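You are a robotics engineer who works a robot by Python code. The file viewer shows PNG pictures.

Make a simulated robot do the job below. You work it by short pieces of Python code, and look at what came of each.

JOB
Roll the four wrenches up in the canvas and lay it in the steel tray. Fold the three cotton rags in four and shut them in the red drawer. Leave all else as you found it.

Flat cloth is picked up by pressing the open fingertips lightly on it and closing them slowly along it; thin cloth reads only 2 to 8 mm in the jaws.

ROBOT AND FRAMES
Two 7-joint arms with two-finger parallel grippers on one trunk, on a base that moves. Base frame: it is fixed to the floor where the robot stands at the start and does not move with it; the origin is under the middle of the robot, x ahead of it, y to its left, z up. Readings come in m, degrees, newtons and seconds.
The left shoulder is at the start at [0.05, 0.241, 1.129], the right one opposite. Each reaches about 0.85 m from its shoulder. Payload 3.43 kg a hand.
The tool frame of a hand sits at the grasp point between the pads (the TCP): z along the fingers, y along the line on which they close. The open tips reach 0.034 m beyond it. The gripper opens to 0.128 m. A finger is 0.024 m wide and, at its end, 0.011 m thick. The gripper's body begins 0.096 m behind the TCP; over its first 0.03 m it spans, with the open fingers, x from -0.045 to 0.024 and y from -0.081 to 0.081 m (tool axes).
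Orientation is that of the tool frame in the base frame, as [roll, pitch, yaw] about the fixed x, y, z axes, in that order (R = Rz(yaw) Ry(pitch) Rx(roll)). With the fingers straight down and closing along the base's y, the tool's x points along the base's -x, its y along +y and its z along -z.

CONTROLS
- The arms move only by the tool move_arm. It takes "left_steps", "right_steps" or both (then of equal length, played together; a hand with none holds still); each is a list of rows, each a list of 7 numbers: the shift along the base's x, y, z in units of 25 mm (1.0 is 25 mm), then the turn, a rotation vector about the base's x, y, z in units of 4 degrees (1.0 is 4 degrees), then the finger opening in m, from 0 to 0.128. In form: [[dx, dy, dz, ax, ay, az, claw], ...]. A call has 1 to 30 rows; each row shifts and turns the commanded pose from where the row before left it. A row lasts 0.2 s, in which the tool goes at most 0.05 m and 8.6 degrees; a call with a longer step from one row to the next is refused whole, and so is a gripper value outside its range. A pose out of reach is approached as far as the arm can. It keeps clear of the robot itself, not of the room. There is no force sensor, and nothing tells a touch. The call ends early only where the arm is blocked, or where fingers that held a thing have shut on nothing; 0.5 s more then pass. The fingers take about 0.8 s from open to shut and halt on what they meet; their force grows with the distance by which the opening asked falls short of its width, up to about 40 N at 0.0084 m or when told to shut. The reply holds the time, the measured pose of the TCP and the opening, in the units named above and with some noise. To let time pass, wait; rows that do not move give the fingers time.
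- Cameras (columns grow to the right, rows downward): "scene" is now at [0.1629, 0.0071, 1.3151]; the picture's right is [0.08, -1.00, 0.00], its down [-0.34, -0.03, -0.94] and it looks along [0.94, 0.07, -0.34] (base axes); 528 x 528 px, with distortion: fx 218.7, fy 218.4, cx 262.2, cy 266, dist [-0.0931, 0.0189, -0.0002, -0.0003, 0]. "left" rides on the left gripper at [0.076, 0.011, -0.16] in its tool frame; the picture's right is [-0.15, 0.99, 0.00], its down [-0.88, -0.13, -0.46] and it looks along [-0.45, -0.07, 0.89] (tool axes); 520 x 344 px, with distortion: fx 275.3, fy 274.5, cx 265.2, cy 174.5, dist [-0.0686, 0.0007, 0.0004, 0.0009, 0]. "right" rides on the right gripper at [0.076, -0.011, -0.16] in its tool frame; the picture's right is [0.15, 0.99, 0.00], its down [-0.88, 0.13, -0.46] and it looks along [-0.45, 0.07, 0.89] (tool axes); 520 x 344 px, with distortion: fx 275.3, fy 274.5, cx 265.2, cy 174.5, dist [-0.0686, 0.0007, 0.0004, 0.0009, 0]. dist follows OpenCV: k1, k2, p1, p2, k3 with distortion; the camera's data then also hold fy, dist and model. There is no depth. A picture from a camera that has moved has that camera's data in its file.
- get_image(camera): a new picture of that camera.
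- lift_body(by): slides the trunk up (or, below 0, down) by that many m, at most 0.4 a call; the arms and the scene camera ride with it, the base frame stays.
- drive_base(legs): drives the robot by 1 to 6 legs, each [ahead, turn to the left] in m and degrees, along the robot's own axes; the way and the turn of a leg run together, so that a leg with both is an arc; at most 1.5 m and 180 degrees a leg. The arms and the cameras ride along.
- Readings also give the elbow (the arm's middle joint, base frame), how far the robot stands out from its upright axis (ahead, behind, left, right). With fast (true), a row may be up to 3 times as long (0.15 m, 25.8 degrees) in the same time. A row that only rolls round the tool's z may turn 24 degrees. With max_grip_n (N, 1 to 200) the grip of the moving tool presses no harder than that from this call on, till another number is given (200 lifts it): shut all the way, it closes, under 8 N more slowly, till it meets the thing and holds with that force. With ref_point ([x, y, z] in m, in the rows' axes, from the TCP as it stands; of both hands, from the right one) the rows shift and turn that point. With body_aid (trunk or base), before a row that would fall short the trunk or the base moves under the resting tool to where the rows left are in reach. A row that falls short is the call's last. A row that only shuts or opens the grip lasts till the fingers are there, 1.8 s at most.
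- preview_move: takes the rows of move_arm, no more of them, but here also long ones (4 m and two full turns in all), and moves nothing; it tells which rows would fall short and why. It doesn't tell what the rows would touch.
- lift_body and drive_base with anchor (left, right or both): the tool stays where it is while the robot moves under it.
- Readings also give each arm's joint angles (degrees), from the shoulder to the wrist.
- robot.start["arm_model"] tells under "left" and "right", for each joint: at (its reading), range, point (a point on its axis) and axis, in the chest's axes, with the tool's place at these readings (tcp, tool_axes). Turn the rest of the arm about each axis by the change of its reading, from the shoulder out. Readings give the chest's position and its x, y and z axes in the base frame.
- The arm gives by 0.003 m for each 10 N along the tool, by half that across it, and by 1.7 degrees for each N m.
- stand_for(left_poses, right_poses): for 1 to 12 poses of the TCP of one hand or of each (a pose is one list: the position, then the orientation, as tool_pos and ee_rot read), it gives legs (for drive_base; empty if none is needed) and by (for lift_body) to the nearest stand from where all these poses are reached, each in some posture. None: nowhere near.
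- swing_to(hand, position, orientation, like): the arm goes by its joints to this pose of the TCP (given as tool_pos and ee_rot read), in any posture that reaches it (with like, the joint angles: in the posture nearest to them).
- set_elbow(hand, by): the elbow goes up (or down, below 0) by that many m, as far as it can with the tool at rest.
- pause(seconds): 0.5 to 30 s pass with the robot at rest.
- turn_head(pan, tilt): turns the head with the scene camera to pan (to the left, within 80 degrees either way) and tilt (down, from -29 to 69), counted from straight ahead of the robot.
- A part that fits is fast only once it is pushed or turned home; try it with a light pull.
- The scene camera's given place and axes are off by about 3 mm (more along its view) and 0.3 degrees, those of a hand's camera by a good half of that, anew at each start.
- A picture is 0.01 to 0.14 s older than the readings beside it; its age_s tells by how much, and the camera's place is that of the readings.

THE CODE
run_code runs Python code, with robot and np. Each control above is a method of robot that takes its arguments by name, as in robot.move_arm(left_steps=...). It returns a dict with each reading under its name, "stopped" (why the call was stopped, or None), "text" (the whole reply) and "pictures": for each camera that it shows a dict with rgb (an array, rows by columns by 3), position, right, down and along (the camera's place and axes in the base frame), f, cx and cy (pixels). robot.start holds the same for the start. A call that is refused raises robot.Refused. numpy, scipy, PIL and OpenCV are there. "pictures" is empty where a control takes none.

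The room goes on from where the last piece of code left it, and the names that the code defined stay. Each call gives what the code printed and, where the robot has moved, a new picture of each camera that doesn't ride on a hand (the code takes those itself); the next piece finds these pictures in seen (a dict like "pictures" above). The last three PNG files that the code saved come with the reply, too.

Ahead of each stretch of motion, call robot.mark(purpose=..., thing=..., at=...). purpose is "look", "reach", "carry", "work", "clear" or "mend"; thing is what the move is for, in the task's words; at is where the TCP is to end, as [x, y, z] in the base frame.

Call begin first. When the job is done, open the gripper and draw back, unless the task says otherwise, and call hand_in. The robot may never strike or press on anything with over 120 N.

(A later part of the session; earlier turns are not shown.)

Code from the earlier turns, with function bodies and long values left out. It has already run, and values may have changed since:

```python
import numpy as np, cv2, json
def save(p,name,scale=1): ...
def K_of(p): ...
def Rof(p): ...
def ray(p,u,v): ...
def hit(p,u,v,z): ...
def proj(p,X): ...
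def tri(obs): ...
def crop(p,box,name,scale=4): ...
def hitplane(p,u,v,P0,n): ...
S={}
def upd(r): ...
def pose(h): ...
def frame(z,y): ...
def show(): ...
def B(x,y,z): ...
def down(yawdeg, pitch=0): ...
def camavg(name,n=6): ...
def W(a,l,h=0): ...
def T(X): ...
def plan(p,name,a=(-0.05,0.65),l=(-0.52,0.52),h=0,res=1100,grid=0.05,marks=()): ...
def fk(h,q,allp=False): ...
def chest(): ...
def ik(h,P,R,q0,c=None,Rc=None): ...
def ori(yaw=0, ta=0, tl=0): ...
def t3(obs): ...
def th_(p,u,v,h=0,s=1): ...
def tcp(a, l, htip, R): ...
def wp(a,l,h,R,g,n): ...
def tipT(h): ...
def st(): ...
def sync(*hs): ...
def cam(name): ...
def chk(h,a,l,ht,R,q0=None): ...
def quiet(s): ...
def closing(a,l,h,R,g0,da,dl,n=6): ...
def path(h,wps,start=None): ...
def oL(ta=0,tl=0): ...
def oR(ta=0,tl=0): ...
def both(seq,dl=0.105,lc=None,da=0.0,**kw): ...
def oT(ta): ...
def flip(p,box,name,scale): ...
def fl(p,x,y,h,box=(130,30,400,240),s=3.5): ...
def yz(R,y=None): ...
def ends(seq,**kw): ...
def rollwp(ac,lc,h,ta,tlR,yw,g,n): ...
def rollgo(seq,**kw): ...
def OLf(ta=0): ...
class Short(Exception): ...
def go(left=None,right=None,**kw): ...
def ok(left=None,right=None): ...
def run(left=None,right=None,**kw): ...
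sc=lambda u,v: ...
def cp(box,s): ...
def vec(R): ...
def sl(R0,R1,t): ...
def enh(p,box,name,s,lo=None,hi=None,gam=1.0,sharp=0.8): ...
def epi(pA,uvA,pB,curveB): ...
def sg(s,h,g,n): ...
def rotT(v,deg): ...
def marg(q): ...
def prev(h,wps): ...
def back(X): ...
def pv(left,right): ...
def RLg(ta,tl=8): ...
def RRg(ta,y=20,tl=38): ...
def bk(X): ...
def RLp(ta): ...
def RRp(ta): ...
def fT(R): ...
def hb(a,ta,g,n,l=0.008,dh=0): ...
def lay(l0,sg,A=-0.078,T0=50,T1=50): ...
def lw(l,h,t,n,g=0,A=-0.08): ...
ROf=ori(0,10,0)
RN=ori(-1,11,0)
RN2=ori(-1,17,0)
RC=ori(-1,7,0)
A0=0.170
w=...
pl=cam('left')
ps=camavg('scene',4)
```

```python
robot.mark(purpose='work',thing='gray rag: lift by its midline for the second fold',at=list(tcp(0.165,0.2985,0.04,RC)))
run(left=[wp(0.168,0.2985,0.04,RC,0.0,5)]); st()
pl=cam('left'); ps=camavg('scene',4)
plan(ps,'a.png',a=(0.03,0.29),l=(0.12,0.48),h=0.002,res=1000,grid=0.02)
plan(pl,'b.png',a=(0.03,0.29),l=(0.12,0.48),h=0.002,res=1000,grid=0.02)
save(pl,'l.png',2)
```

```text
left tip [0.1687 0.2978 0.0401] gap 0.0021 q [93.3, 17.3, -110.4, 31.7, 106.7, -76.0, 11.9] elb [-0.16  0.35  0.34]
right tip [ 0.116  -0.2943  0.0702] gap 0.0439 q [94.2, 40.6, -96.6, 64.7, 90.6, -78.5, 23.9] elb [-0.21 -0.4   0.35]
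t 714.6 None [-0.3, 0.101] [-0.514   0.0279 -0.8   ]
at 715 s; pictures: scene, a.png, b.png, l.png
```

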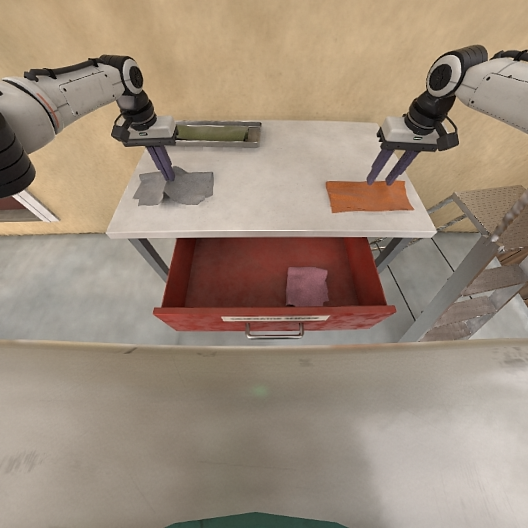

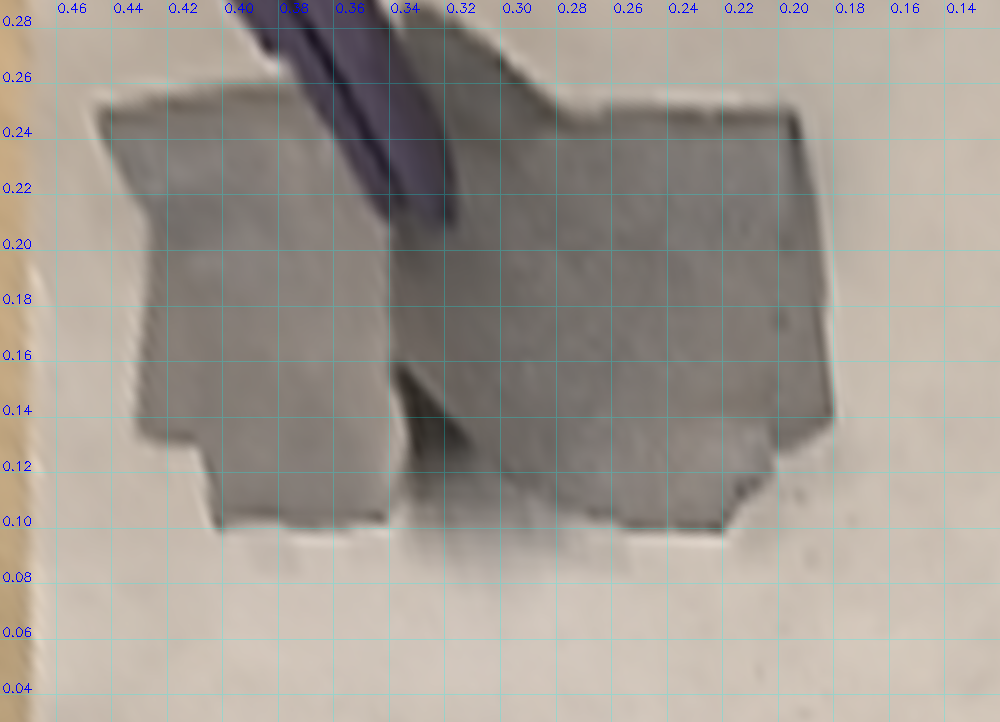

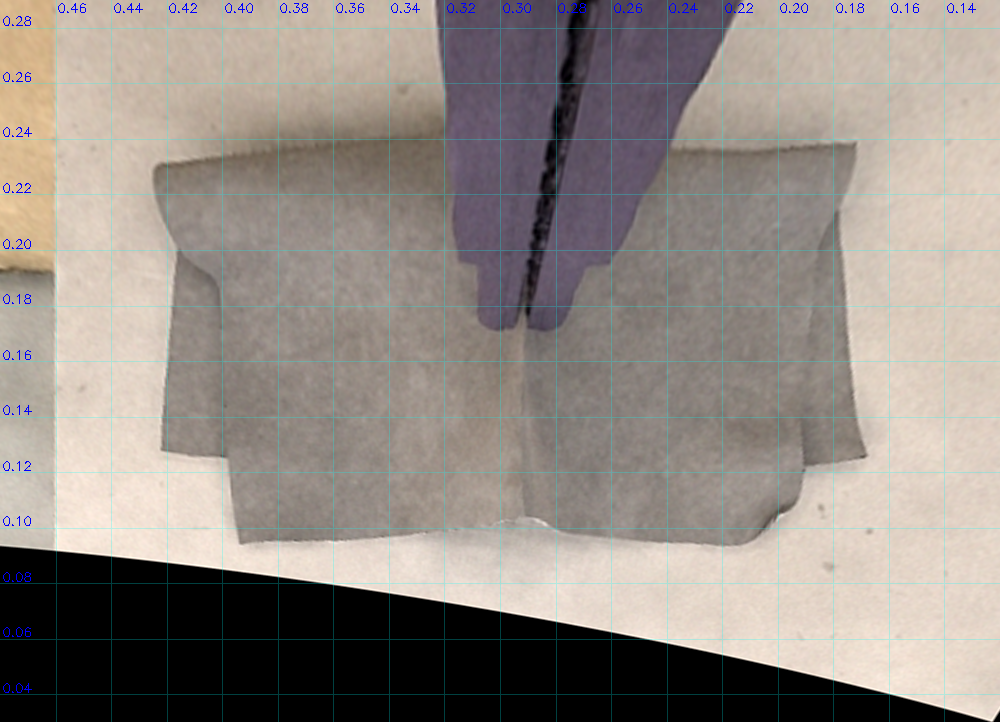

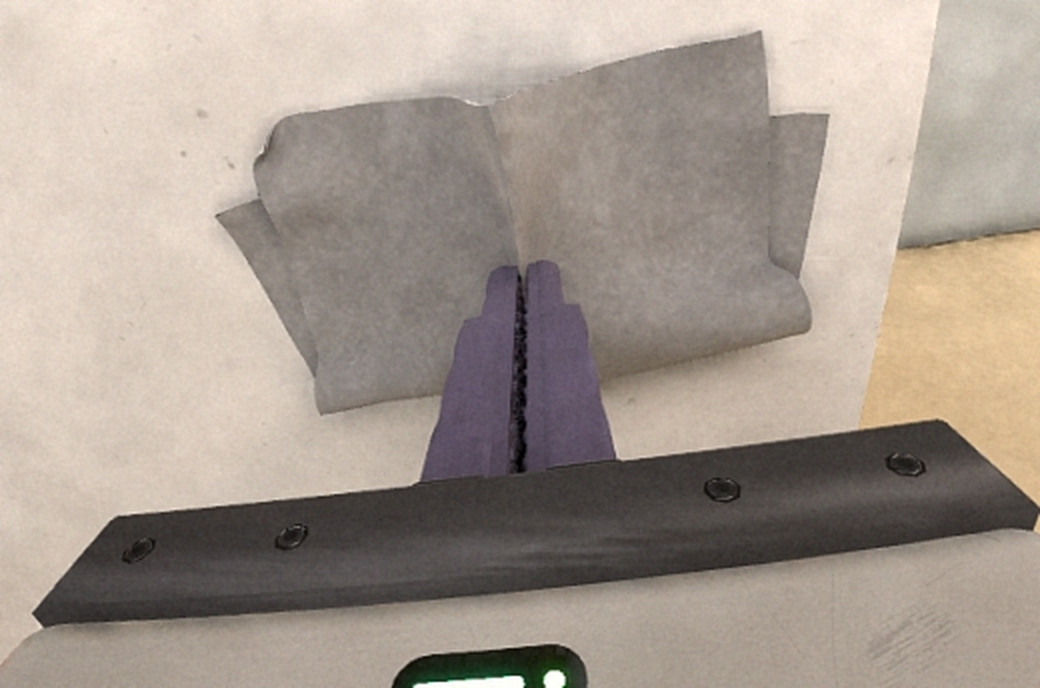

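```python
RD=ori(-1,12,0)
robot.mark(purpose='mend',thing='gray rag: even its edges and slide it within reach of both hands',at=list(tcp(0.17,0.06,0.012,RD)))
run(left=[wp(0.186,0.2985,0.028,sl(RC,RD,0.7),0.0,3),wp(0.193,0.296,0.012,RD,0.0,3),wp(0.193,0.26,0.011,RD,0.0,4)]); st()
pl=cam('left'); ps=camavg('scene',4)
plan(ps,'a.png',a=(0.05,0.31),l=(0.09,0.45),h=0.002,res=1000,grid=0.02)
plan(pl,'b.png',a=(0.05,0.31),l=(0.09,0.45),h=0.002,res=1000,grid=0.02)
save(pl,'l.png',2)
```

```text
left tip [0.1945 0.2593 0.0114] gap 0.0021 q [89.1, 11.9, -108.6, 27.7, 103.3, -69.2, 14.4] elb [-0.15  0.32  0.32]
right tip [ 0.1161 -0.2942  0.0703] gap 0.0439 q [94.2, 40.6, -96.6, 64.7, 90.6, -78.5, 23.9] elb [-0.21 -0.4   0.35]
t 717.0 None [-0.3, 0.101] [-0.514   0.0279 -0.8   ]
at 717 s; pictures: scene, a.png, b.png, l.png
```

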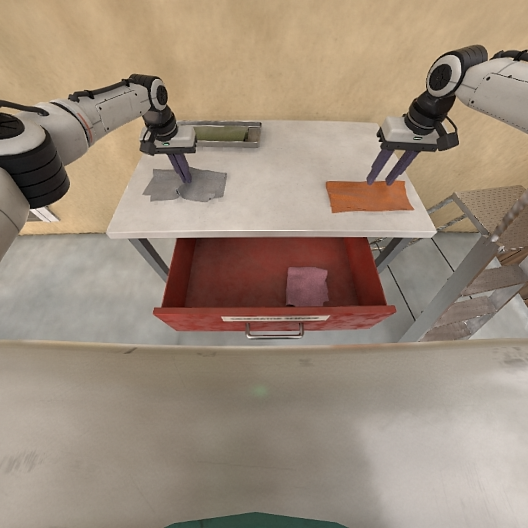

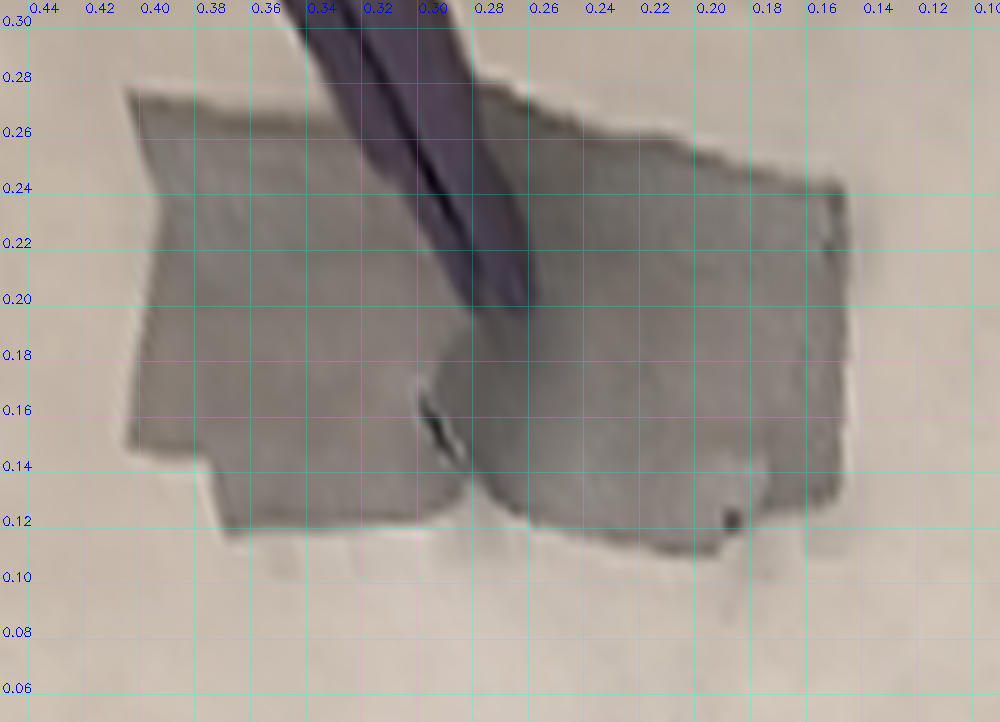

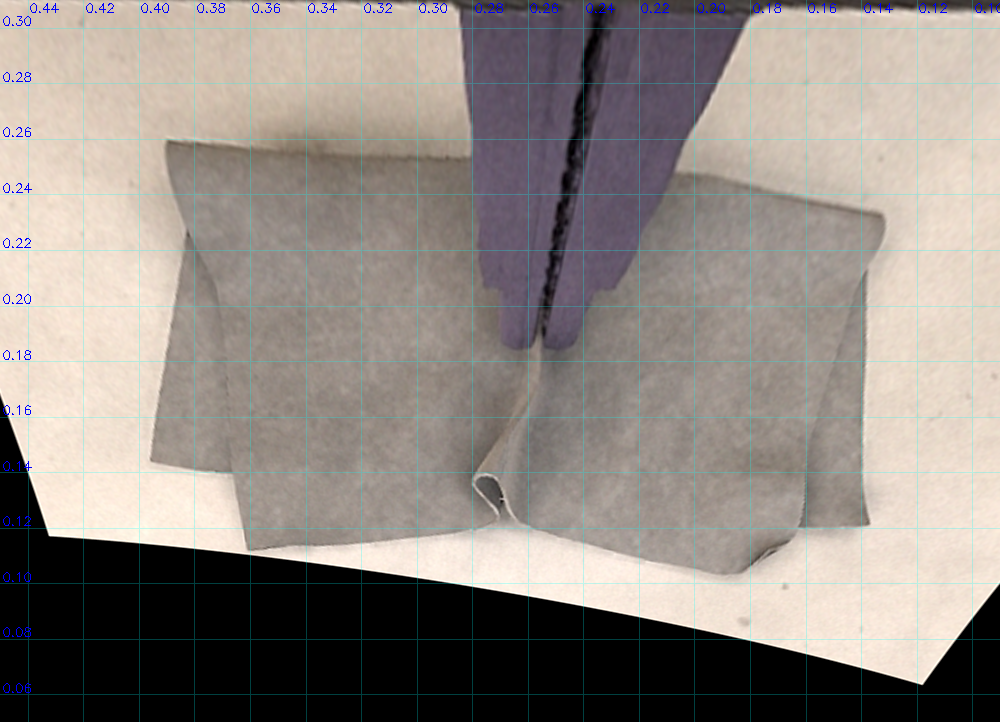

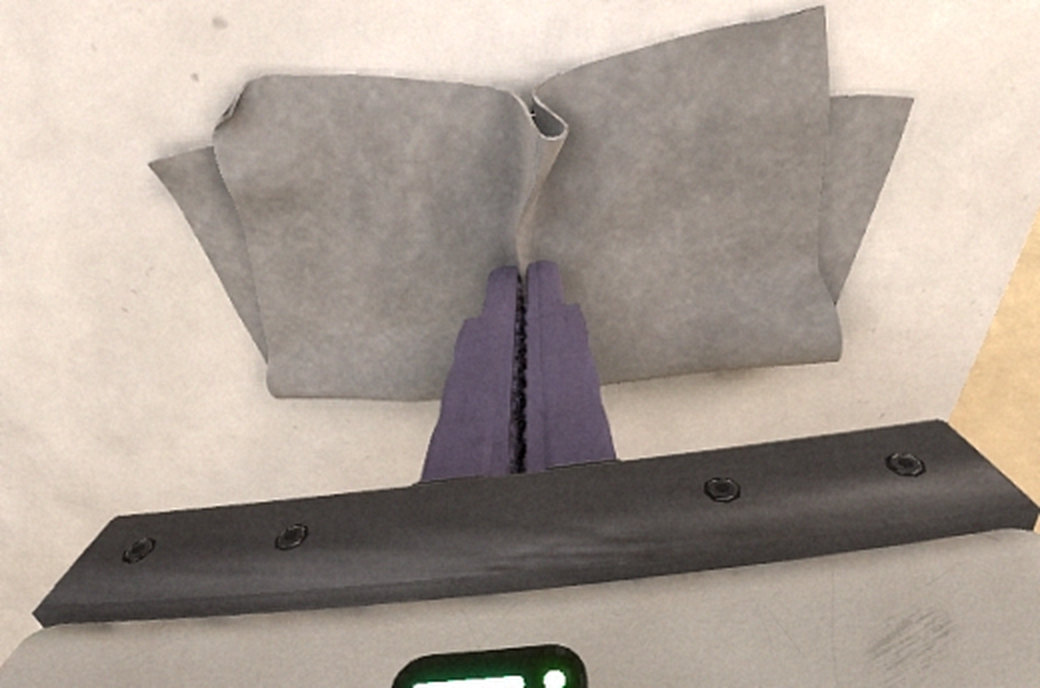

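```python
RE=ori(8,10,0)
run(left=[wp(0.178,0.19,0.010,sl(RD,RE,0.8),0.0,6)]); st()
pl=cam('left'); ps=camavg('scene',4)
plan(ps,'a.png',a=(0.03,0.29),l=(0.02,0.38),h=0.002,res=1000,grid=0.02)
plan(pl,'b.png',a=(0.03,0.29),l=(0.02,0.38),h=0.002,res=1000,grid=0.02)
```

```text
left tip [0.1784 0.1893 0.0102] gap 0.0021 q [90.7, 6.8, -112.2, 31.9, 105.1, -69.5, 30.6] elb [-0.15  0.29  0.32]
right tip [ 0.116  -0.2942  0.0702] gap 0.0439 q [95.3, 40.5, -98.5, 64.6, 91.9, -77.8, 23.9] elb [-0.21 -0.4   0.35]
t 718.9 None [-0.3, 0.101] [-0.514   0.0279 -0.8   ]
at 719 s; pictures: scene, a.png, b.png
```

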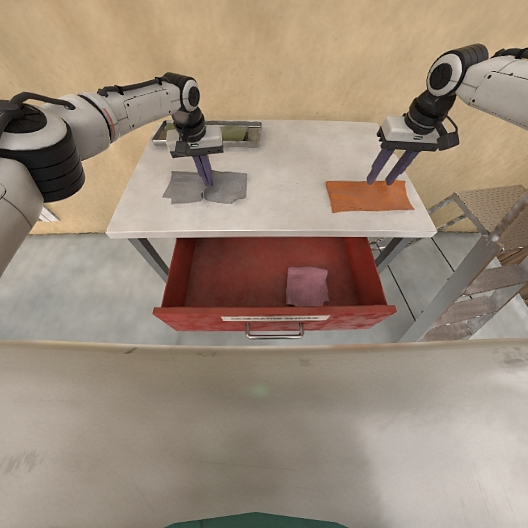

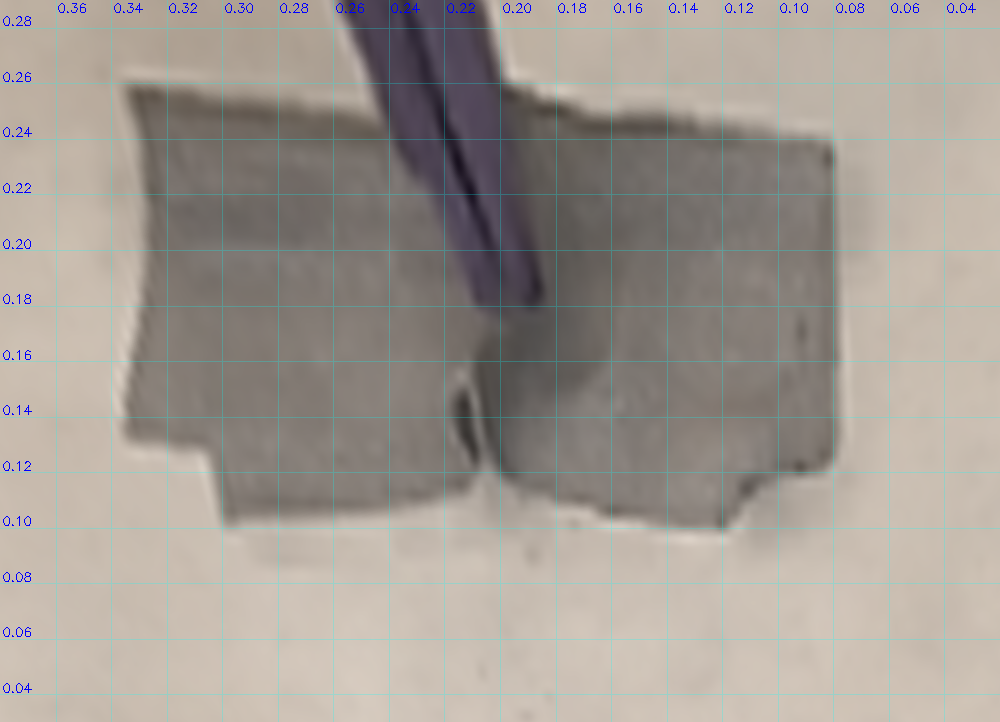

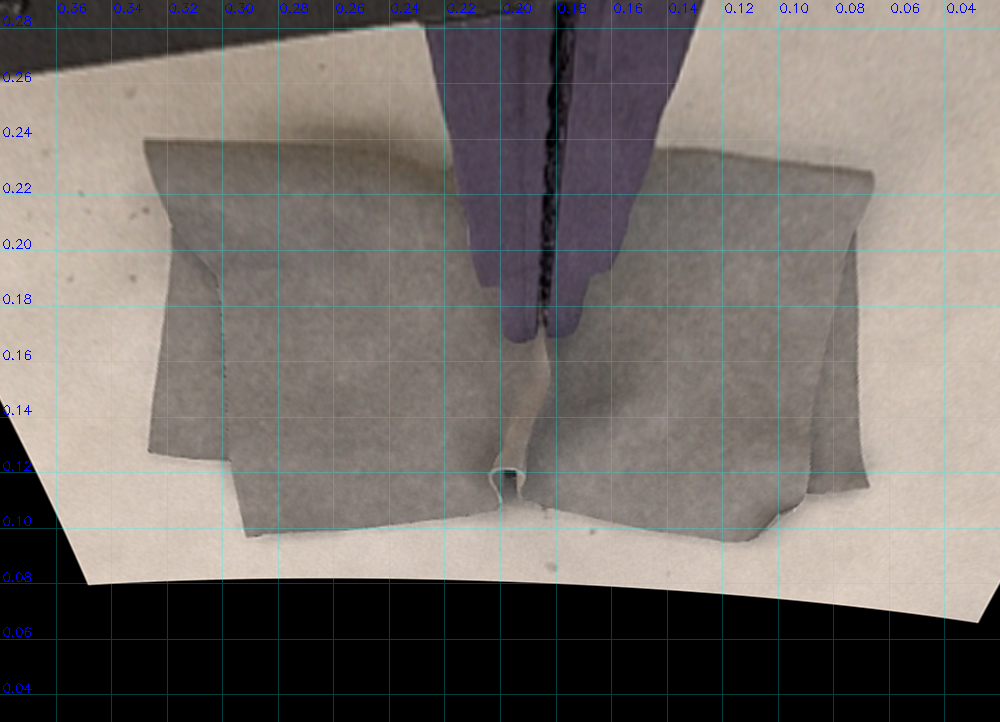

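```python
for l_ in (0.12,0.08,0.04):
    print(l_)
    chk('left',0.195,l_,0.004,ori(0,17,0))
    chk('left',0.145,l_,0.08,ori(0,10,0))
    chk('right',0.14,l_,0.03,ori(0,52,0))
    chk('right',0.09,l_,0.07,ori(0,52,0))
print(robot.start['arm_model']['right'] if False else [ (j['range']) for j in robot.start['arm_model']['right']['joints']] if 'joints' in robot.start['arm_model']['right'] else robot.start['arm_model']['right'].keys())
print([k for k in S.keys()])
```

```text
0.12
left (0.195, 0.12, 0.004) 0.0 0.0 [  89.   -1. -114.   30.  102.  -63.   32.] [-0.15  0.25  0.32]
left (0.145, 0.12, 0.08) 0.0 0.0 [ 100.    5. -111.   45.  105.  -75.   38.] [-0.15  0.28  0.38]
right (0.14, 0.12, 0.03) 0.0 0.0 [  80.   -6. -103.   68.   31.  -70.   93.] [-0.16 -0.16  0.27]
right (0.09, 0.12, 0.07) 0.0 0.0 [  84.   -3. -100.   83.   32.  -82.   97.] [-0.16 -0.17  0.29]
0.08
left (0.195, 0.08, 0.004) 0.0 0.0 [  85.  -14. -113.   10.  104.  -66.   25.] [-0.17  0.18  0.3 ]
left (0.145, 0.08, 0.08) 0.0 0.0 [  99.   -2. -111.   37.  106.  -76.   38.] [-0.15  0.24  0.37]
right (0.14, 0.08, 0.03) 0.0 0.0 [  79.    2. -101.   77.   28.  -72.   92.] [-0.16 -0.2   0.27]
right (0.09, 0.08, 0.07) 0.0 0.0 [ 82.   4. -98.  91.  29. -83.  95.] [-0.15 -0.22  0.28]
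0.04
left (0.195, 0.04, 0.004) 5.3 2.2 [  84.  -18. -109.    8.   99.  -65.   28.] [-0.17  0.16  0.29]
left (0.145, 0.04, 0.08) 0.0 0.0 [  96.  -11. -110.   24.  107.  -79.   35.] [-0.16  0.19  0.35]
right (0.14, 0.04, 0.03) 0.0 0.0 [ 78.   9. -98.  84.  25. -72.  91.] [-0.16 -0.24  0.26]
right (0.09, 0.04, 0.07) 0.0 0.0 [ 81.  12. -97.  98.  27. -83.  94.] [-0.16 -0.26  0.28]
dict_keys(['at', 'range', 'point', 'axis', 'slides', 'tcp', 'tool_axes'])
['stopped', 'time', 'left_tool_pos', 'left_ee_rot', 'left_finger_gap', 'left_joint angles', 'left_elbow', 'right_tool_pos', 'right_ee_rot', 'right_finger_gap', 'right_joint angles', 'right_elbow', 'trunk travel left (down, up)', 'robot x, y, heading', 'stands out', 'chest position', 'chest axes', 'head pan, tilt', 'cut short', "right joints allow a turn about the tool's z of", "left joints allow a turn about the tool's z of", 'taken', 'stopped in row 1 (left hand)', 'left hand out of reach, approached as far as the arm can']
at 719 s; pictures: none, as the robot has not moved
```

```python
print(robot.start['arm_model']['right']['range'])
RF=ori(10,7,0)
run(left=[wp(0.146,0.125,0.009,RF,0.0,6),wp(0.144,0.122,0.008,RF,0.0,1)]); st()
pl=cam('left'); ps=camavg('scene',4)
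plan(ps,'a.png',a=(0.0,0.26),l=(-0.05,0.31),h=0.002,res=1000,grid=0.02)
plan(pl,'b.png',a=(0.0,0.26),l=(-0.05,0.31),h=0.002,res=1000,grid=0.02)
```

```text
[[-66.0, 170.0], [-23.0, 147.0], [-147.0, 147.0], [2.0, 144.0], [-164.0, 164.0], [-115.0, 115.0], [-172.0, 172.0]]
left tip [0.145  0.1218 0.0082] gap 0.0021 q [90.8, 1.5, -110.5, 34.4, 104.1, -73.3, 42.2] elb [-0.15  0.26  0.33]
right tip [ 0.116  -0.2943  0.0702] gap 0.0439 q [95.3, 40.5, -98.4, 64.6, 91.9, -77.8, 23.9] elb [-0.21 -0.4   0.35]
t 720.7 None [-0.3, 0.101] [-0.514   0.0279 -0.8   ]
at 721 s; pictures: scene, a.png, b.png
```

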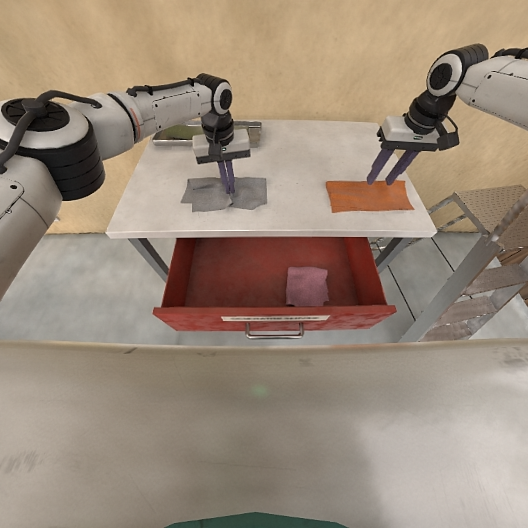

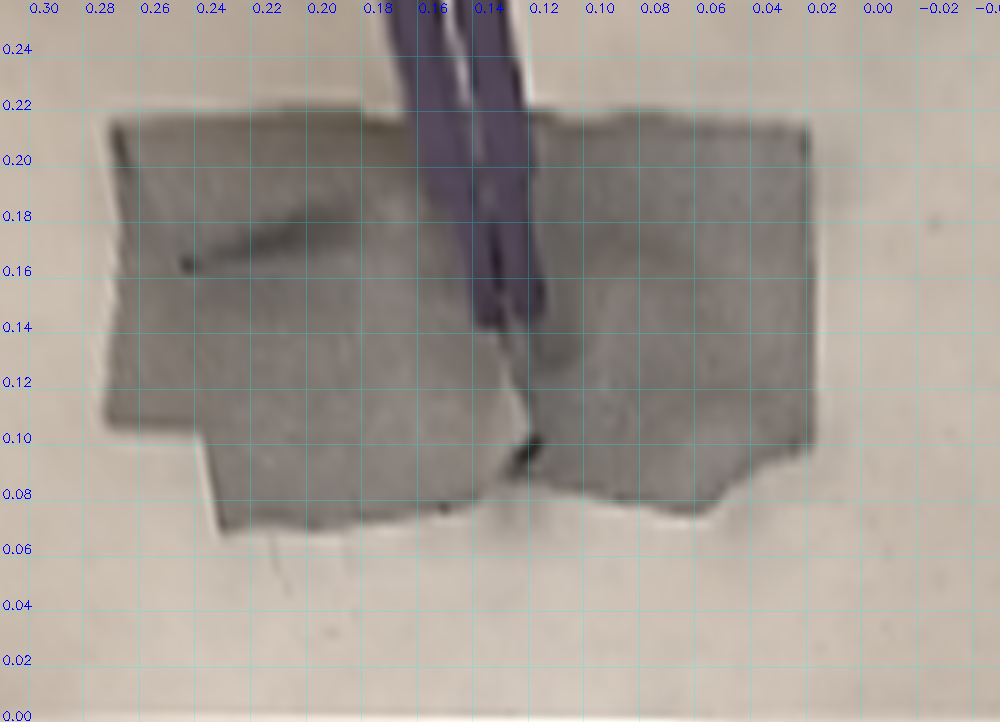

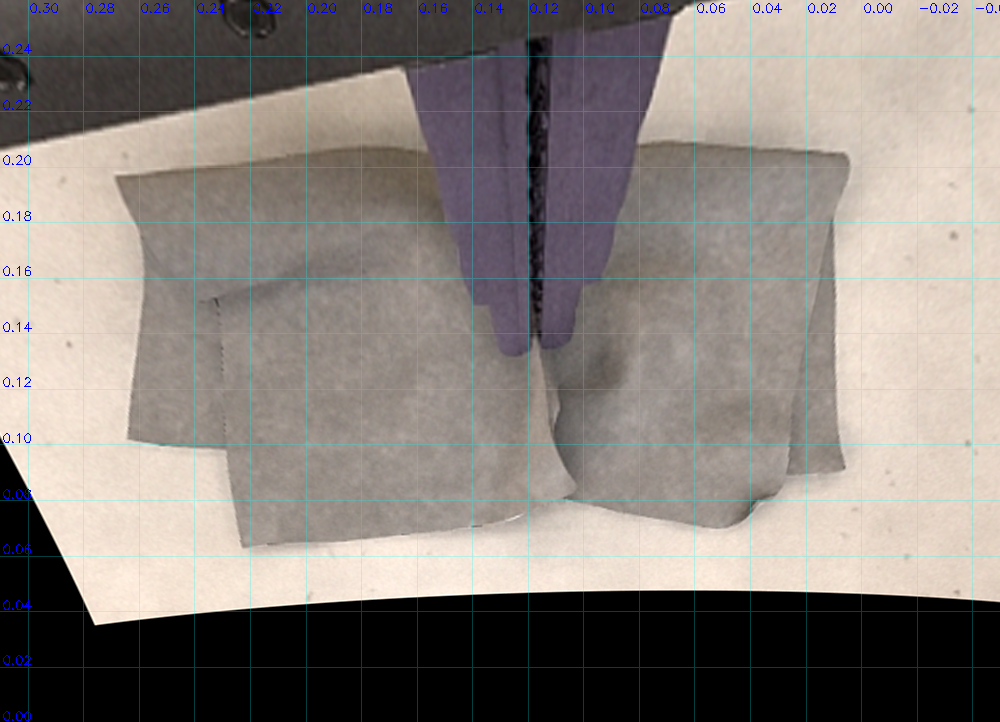

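```python
R1=ori(-1,8,0); R2=ori(-1,17,0)
robot.mark(purpose='mend',thing='gray rag: spread the top layer and take the folded edge',at=list(tcp(0.198,0.135,0.02,R2)))
w=[wp(0.148,0.127,0.006,R1,0.0,2),wp(0.149,0.128,0.0024,R1,0.0,2),wp(0.164,0.133,0.0024,R1,0.056,11),wp(0.164,0.133,0.003,R1,0.056,1),wp(0.169,0.134,0.018,sl(R1,R2,0.3),0.054,2),wp(0.196,0.135,0.028,R2,0.05,3)]
run(left=w); st()
pl=cam('left'); ps=camavg('scene',4)
plan(ps,'a.png',a=(0.0,0.26),l=(-0.05,0.31),h=0.002,res=1000,grid=0.02)
plan(pl,'b.png',a=(0.0,0.26),l=(-0.05,0.31),h=0.002,res=1000,grid=0.02)
save(pl,'l.png',2)
```

```text
left tip [0.1967 0.1353 0.0282] gap 0.0503 q [91.7, 1.9, -111.1, 32.9, 99.8, -65.8, 30.8] elb [-0.15  0.26  0.33]
right tip [ 0.116  -0.2943  0.0702] gap 0.0439 q [95.3, 40.5, -98.4, 64.7, 91.9, -77.8, 23.9] elb [-0.21 -0.4   0.35]
t 725.4 None [-0.3, 0.101] [-0.514   0.0279 -0.8   ]
at 725 s; pictures: scene, a.png, b.png, l.png
```

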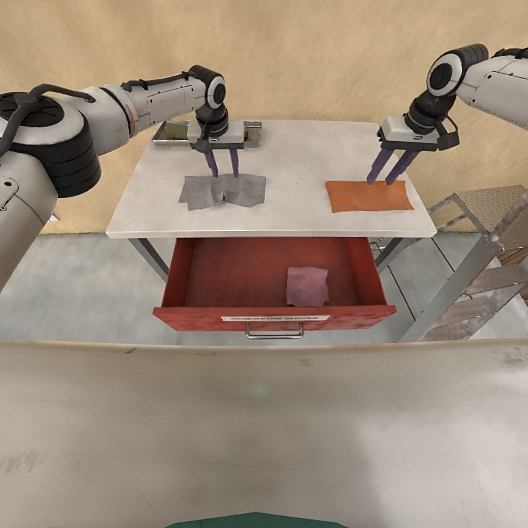

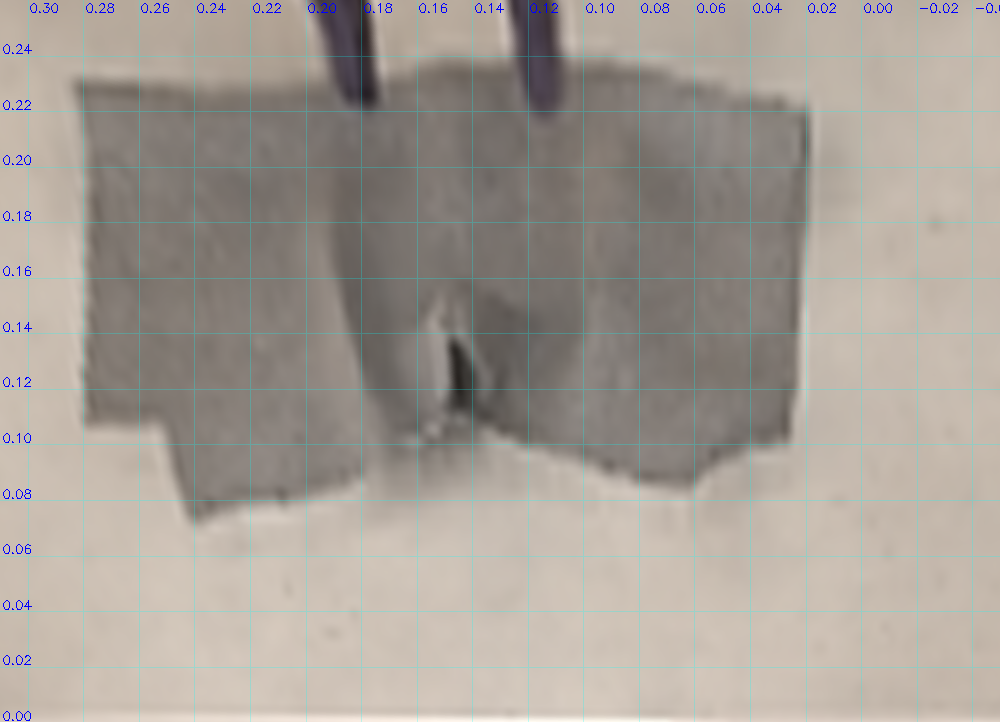

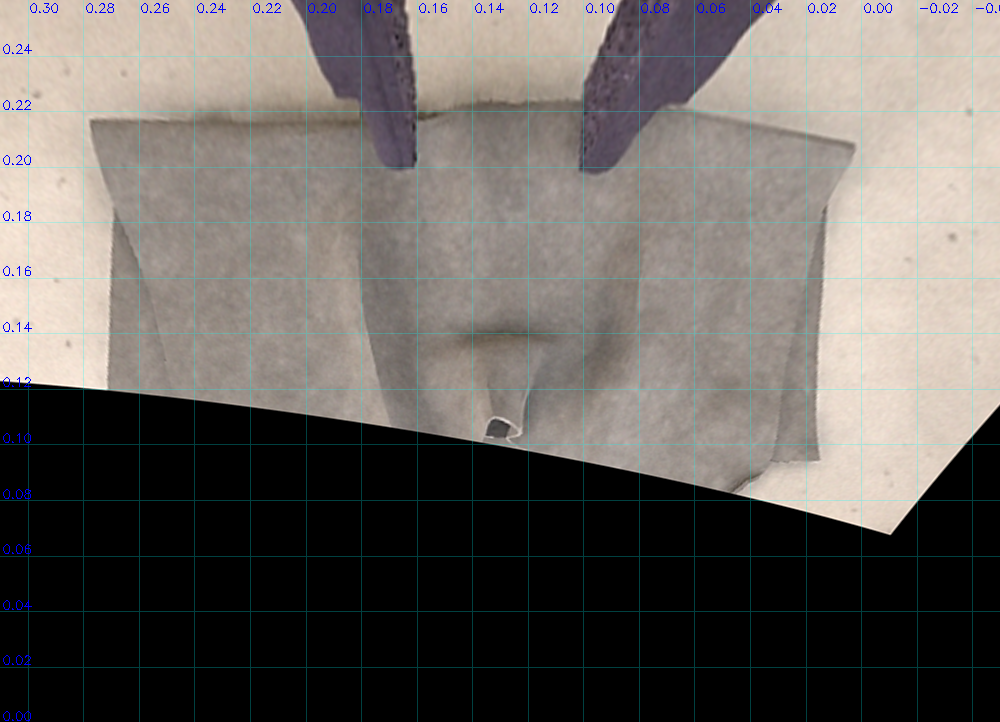

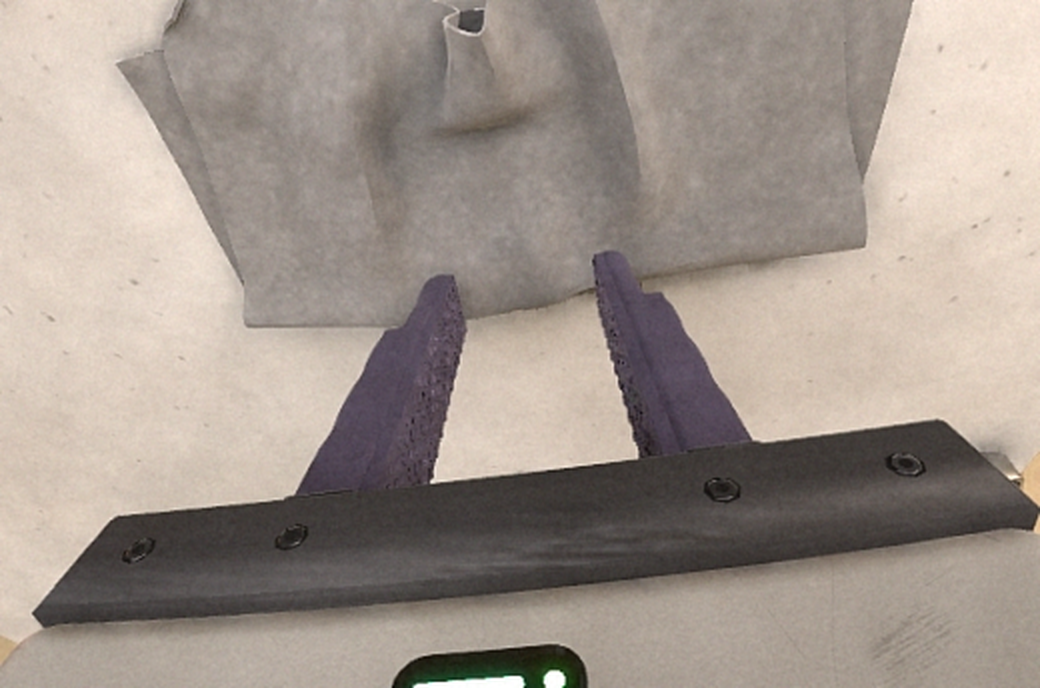

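```python
pl=camavg('left',6); ps=camavg('scene',10)
enh(pl,(170,0,330,110),'a.png',7,sharp=0.5)
uv=np.ravel(proj(ps,W(0.14,0.135,0.01))); print(uv)
u,v=int(uv[0]),int(uv[1])
enh(ps,(u-50,v-28,u+50,v+28),'b.png',11,lo=50,hi=190,sharp=0.8)
pr=cam('right'); save(pr,'r.png',2)
```

```text
[226.74862852 191.75659438]
at 725 s; pictures: a.png, b.png, r.png
```

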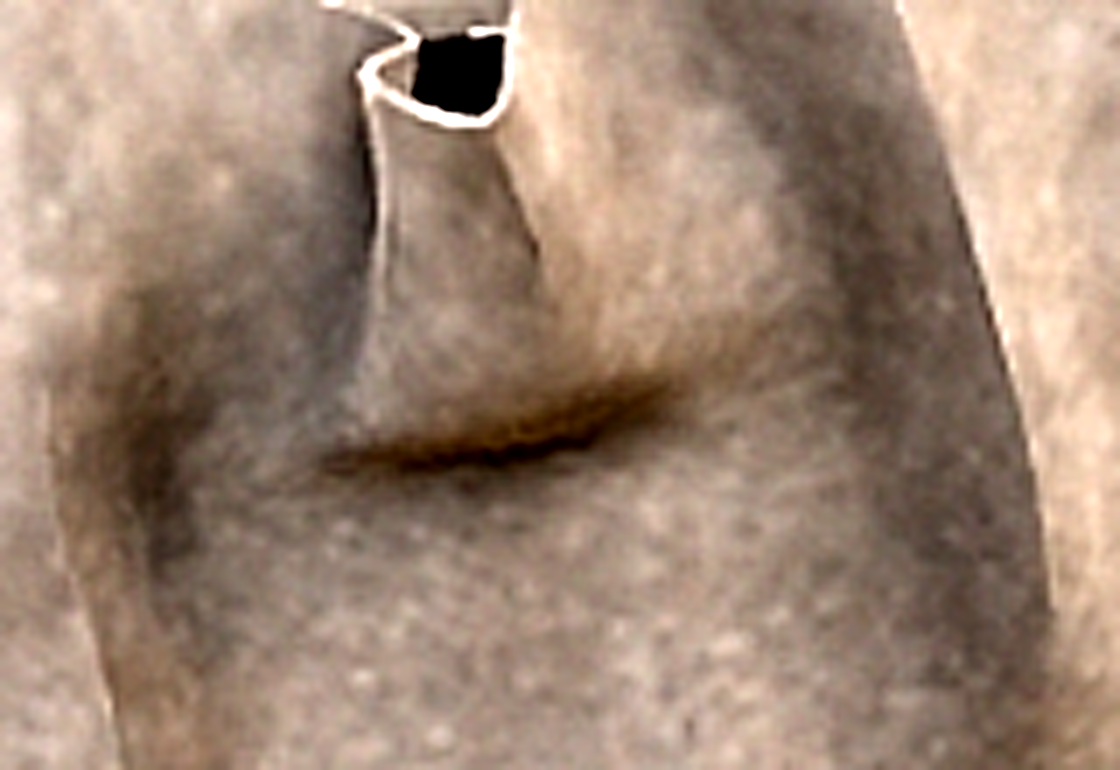

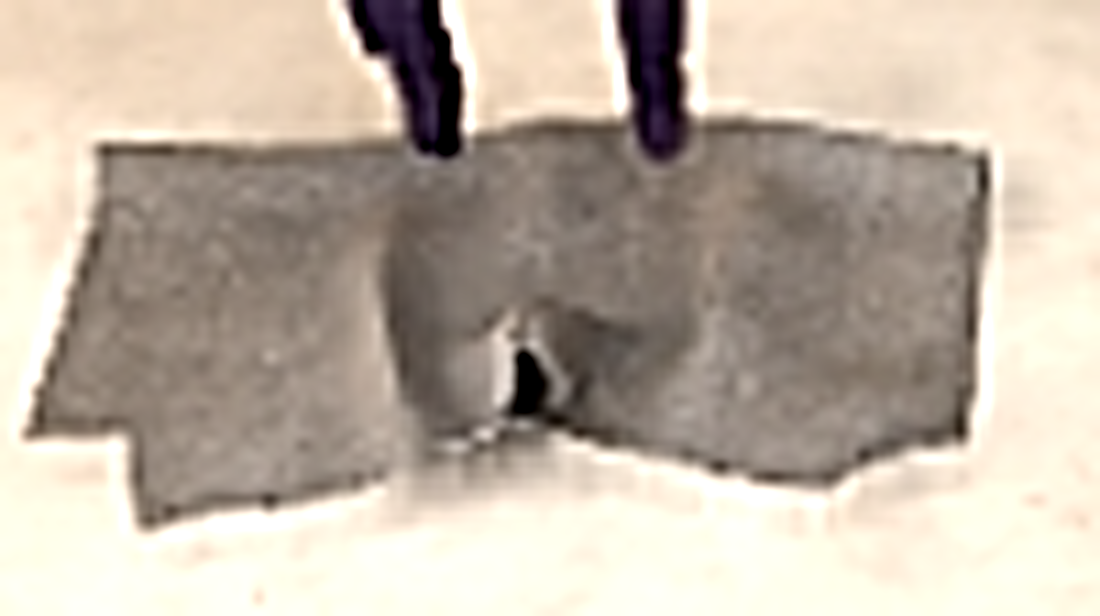

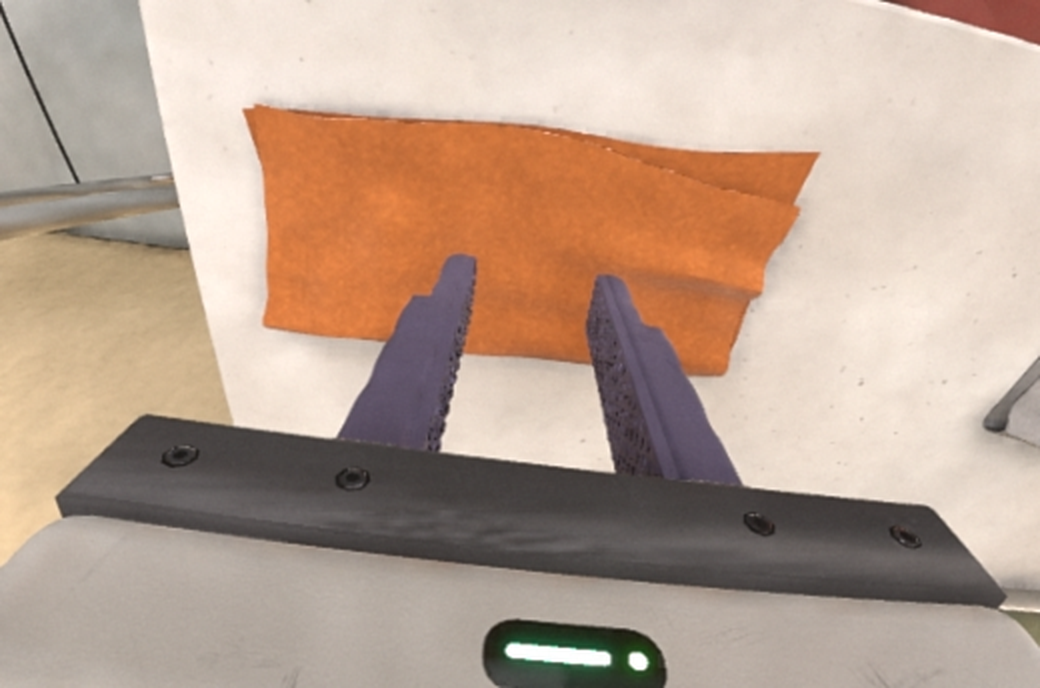

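```python
R3=ori(-1,20,0); RH=ori(0,52,0)
robot.mark(purpose='reach',thing='gray rag: folded edge (left hand), ridge (right hand)',at=list(tcp(0.210,0.141,0.005,R3)))
chk('left',0.210,0.141,0.005,R3); chk('right',0.0,0.04,0.11,RH)
wl=[wp(0.209,0.141,0.014,R3,0.05,2),wp(0.210,0.141,0.0048,R3,0.05,3),wp(0.210,0.141,0.0048,R3,0.05,1),wp(0.210,0.141,0.0048,R3,0.0,11),wp(0.210,0.141,0.0048,R3,0.0,1)]
wr=[wp(0.07,-0.22,0.10,sl(ROf,RH,0.35),0.06,5),wp(0.0,0.04,0.11,RH,0.085,13)]
run(left=wl,right=wr); st()
pl=cam('left'); ps=camavg('scene',4); pr=cam('right')
plan(ps,'a.png',a=(0.0,0.28),l=(-0.05,0.31),h=0.002,res=1000,grid=0.02)
save(pl,'l.png',2); save(pr,'r.png',2)
```

```text
left (0.21, 0.141, 0.005) 0.0 0.0 [  89.    2. -112.   33.   98.  -60.   32.] [-0.15  0.27  0.32]
right (0.0, 0.04, 0.11) 0.0 0.0 [  84.   12.  -95.  116.   31. -100.  102.] [-0.16 -0.25  0.3 ]
left tip [0.2102 0.1403 0.0085] gap 0.004 q [90.6, 2.5, -114.9, 33.7, 100.6, -59.4, 31.8] elb [-0.15  0.27  0.32]
right tip [-0.0005  0.0411  0.1098] gap 0.0853 q [94.1, 10.0, -103.2, 116.0, 38.7, -93.9, 109.8] elb [-0.15 -0.25  0.34]
t 729.9 None [-0.3, 0.101] [-0.514   0.0279 -0.8   ]
at 730 s; pictures: scene, a.png, l.png, r.png
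```

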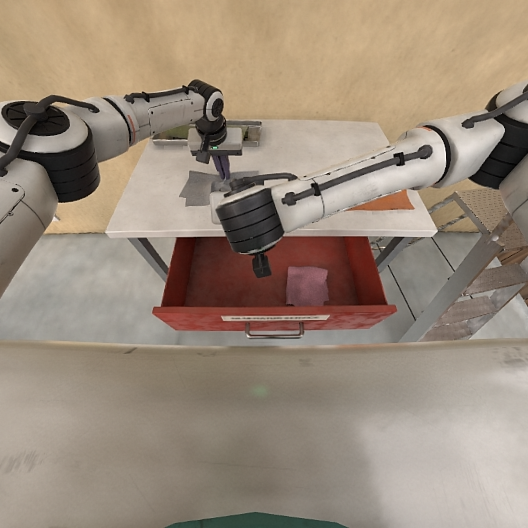

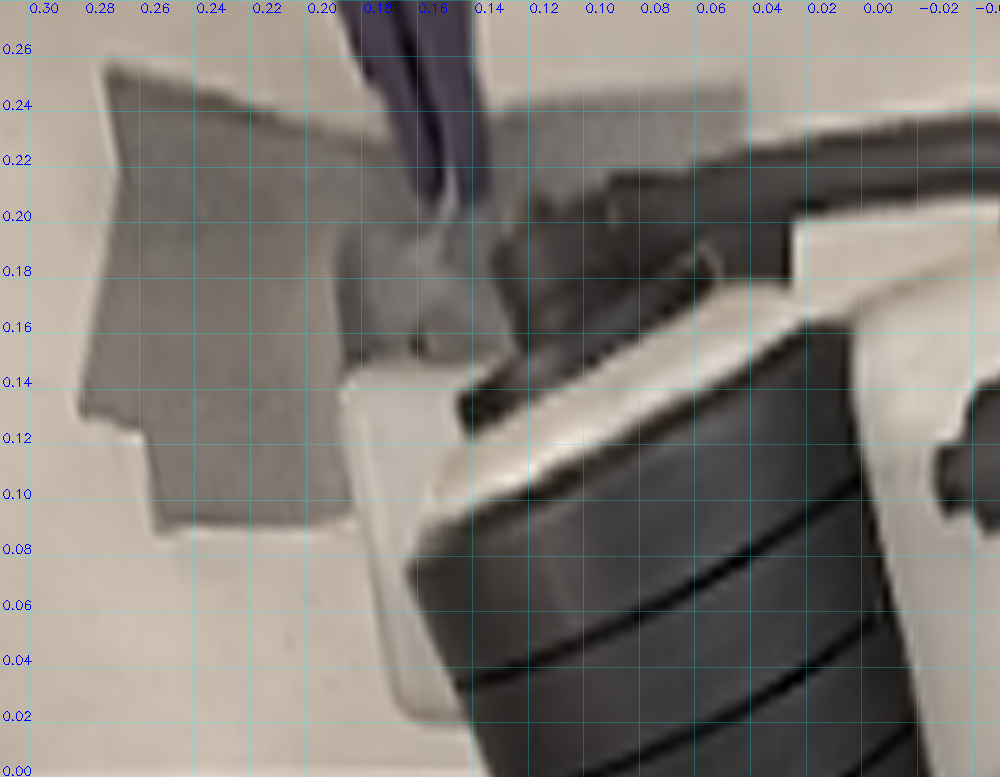

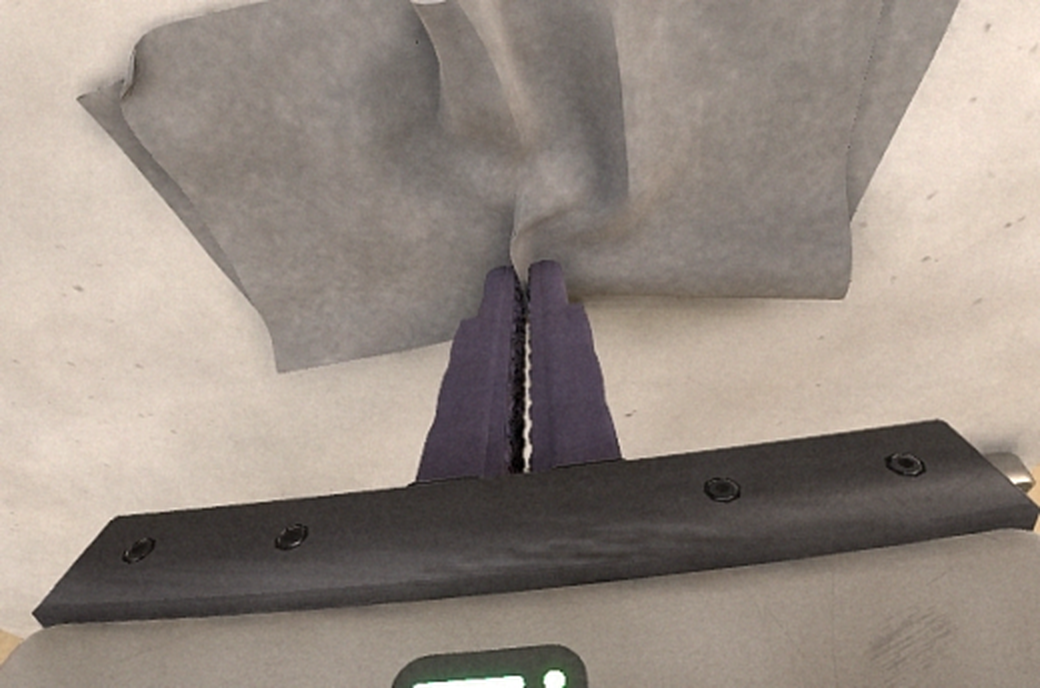

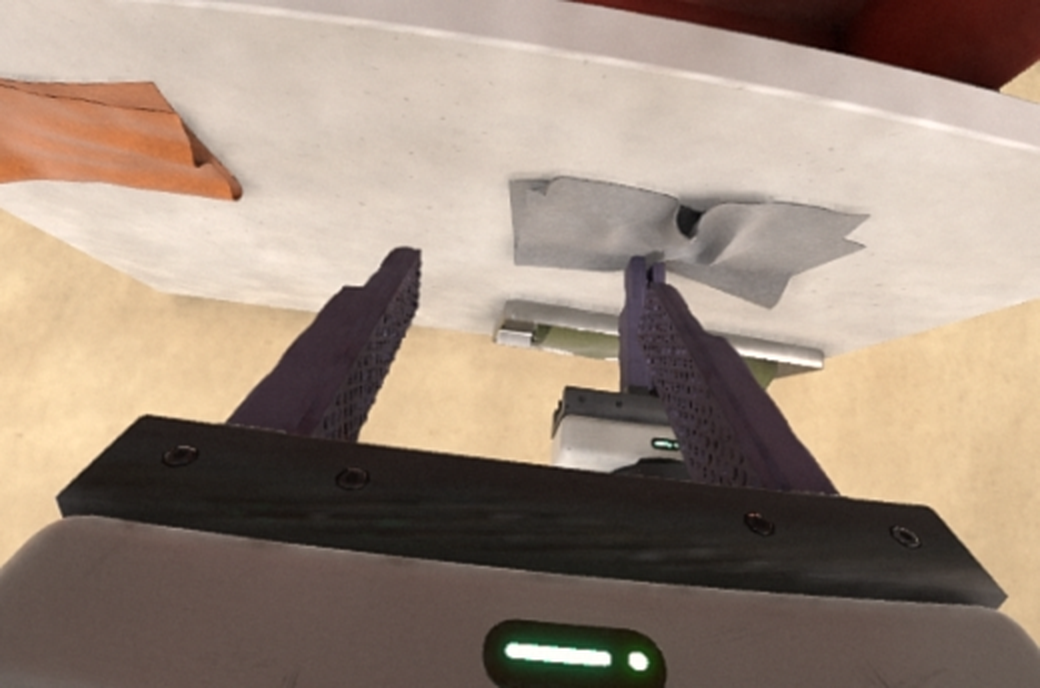

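```python
R4=ori(-1,18,0); RH=ori(0,57,0)
robot.mark(purpose='work',thing='gray rag: raise it along its midline for the second fold',at=list(tcp(0.175,0.141,0.075,R4)))
wl=[wp(0.205,0.141,0.035,R3,0.0,3),wp(0.175,0.141,0.075,R4,0.0,5)]
wr=[wp(0.01,0.138,0.105,RH,0.085,8)]
run(left=wl,right=wr); st()
pl=cam('left'); ps=cam('scene'); pr=camavg('right',4)
save(pl,'l.png',2)
q=dict(pr); q['rgb']=pr['rgb'][::-1,::-1]; save(q,'r.png',2.2)
```

```text
left tip [0.1749 0.1411 0.0757] gap 0.0024 q [100.3, 9.9, -113.1, 50.8, 100.0, -66.5, 39.7] elb [-0.16  0.31  0.38]
right tip [0.0099 0.1389 0.1047] gap 0.0853 q [91.1, -8.5, -104.6, 97.4, 35.0, -94.5, 111.0] elb [-0.16 -0.15  0.33]
t 732.4 None [-0.3, 0.101] [-0.514   0.0279 -0.8   ]
at 732 s; pictures: scene, l.png, r.png
```

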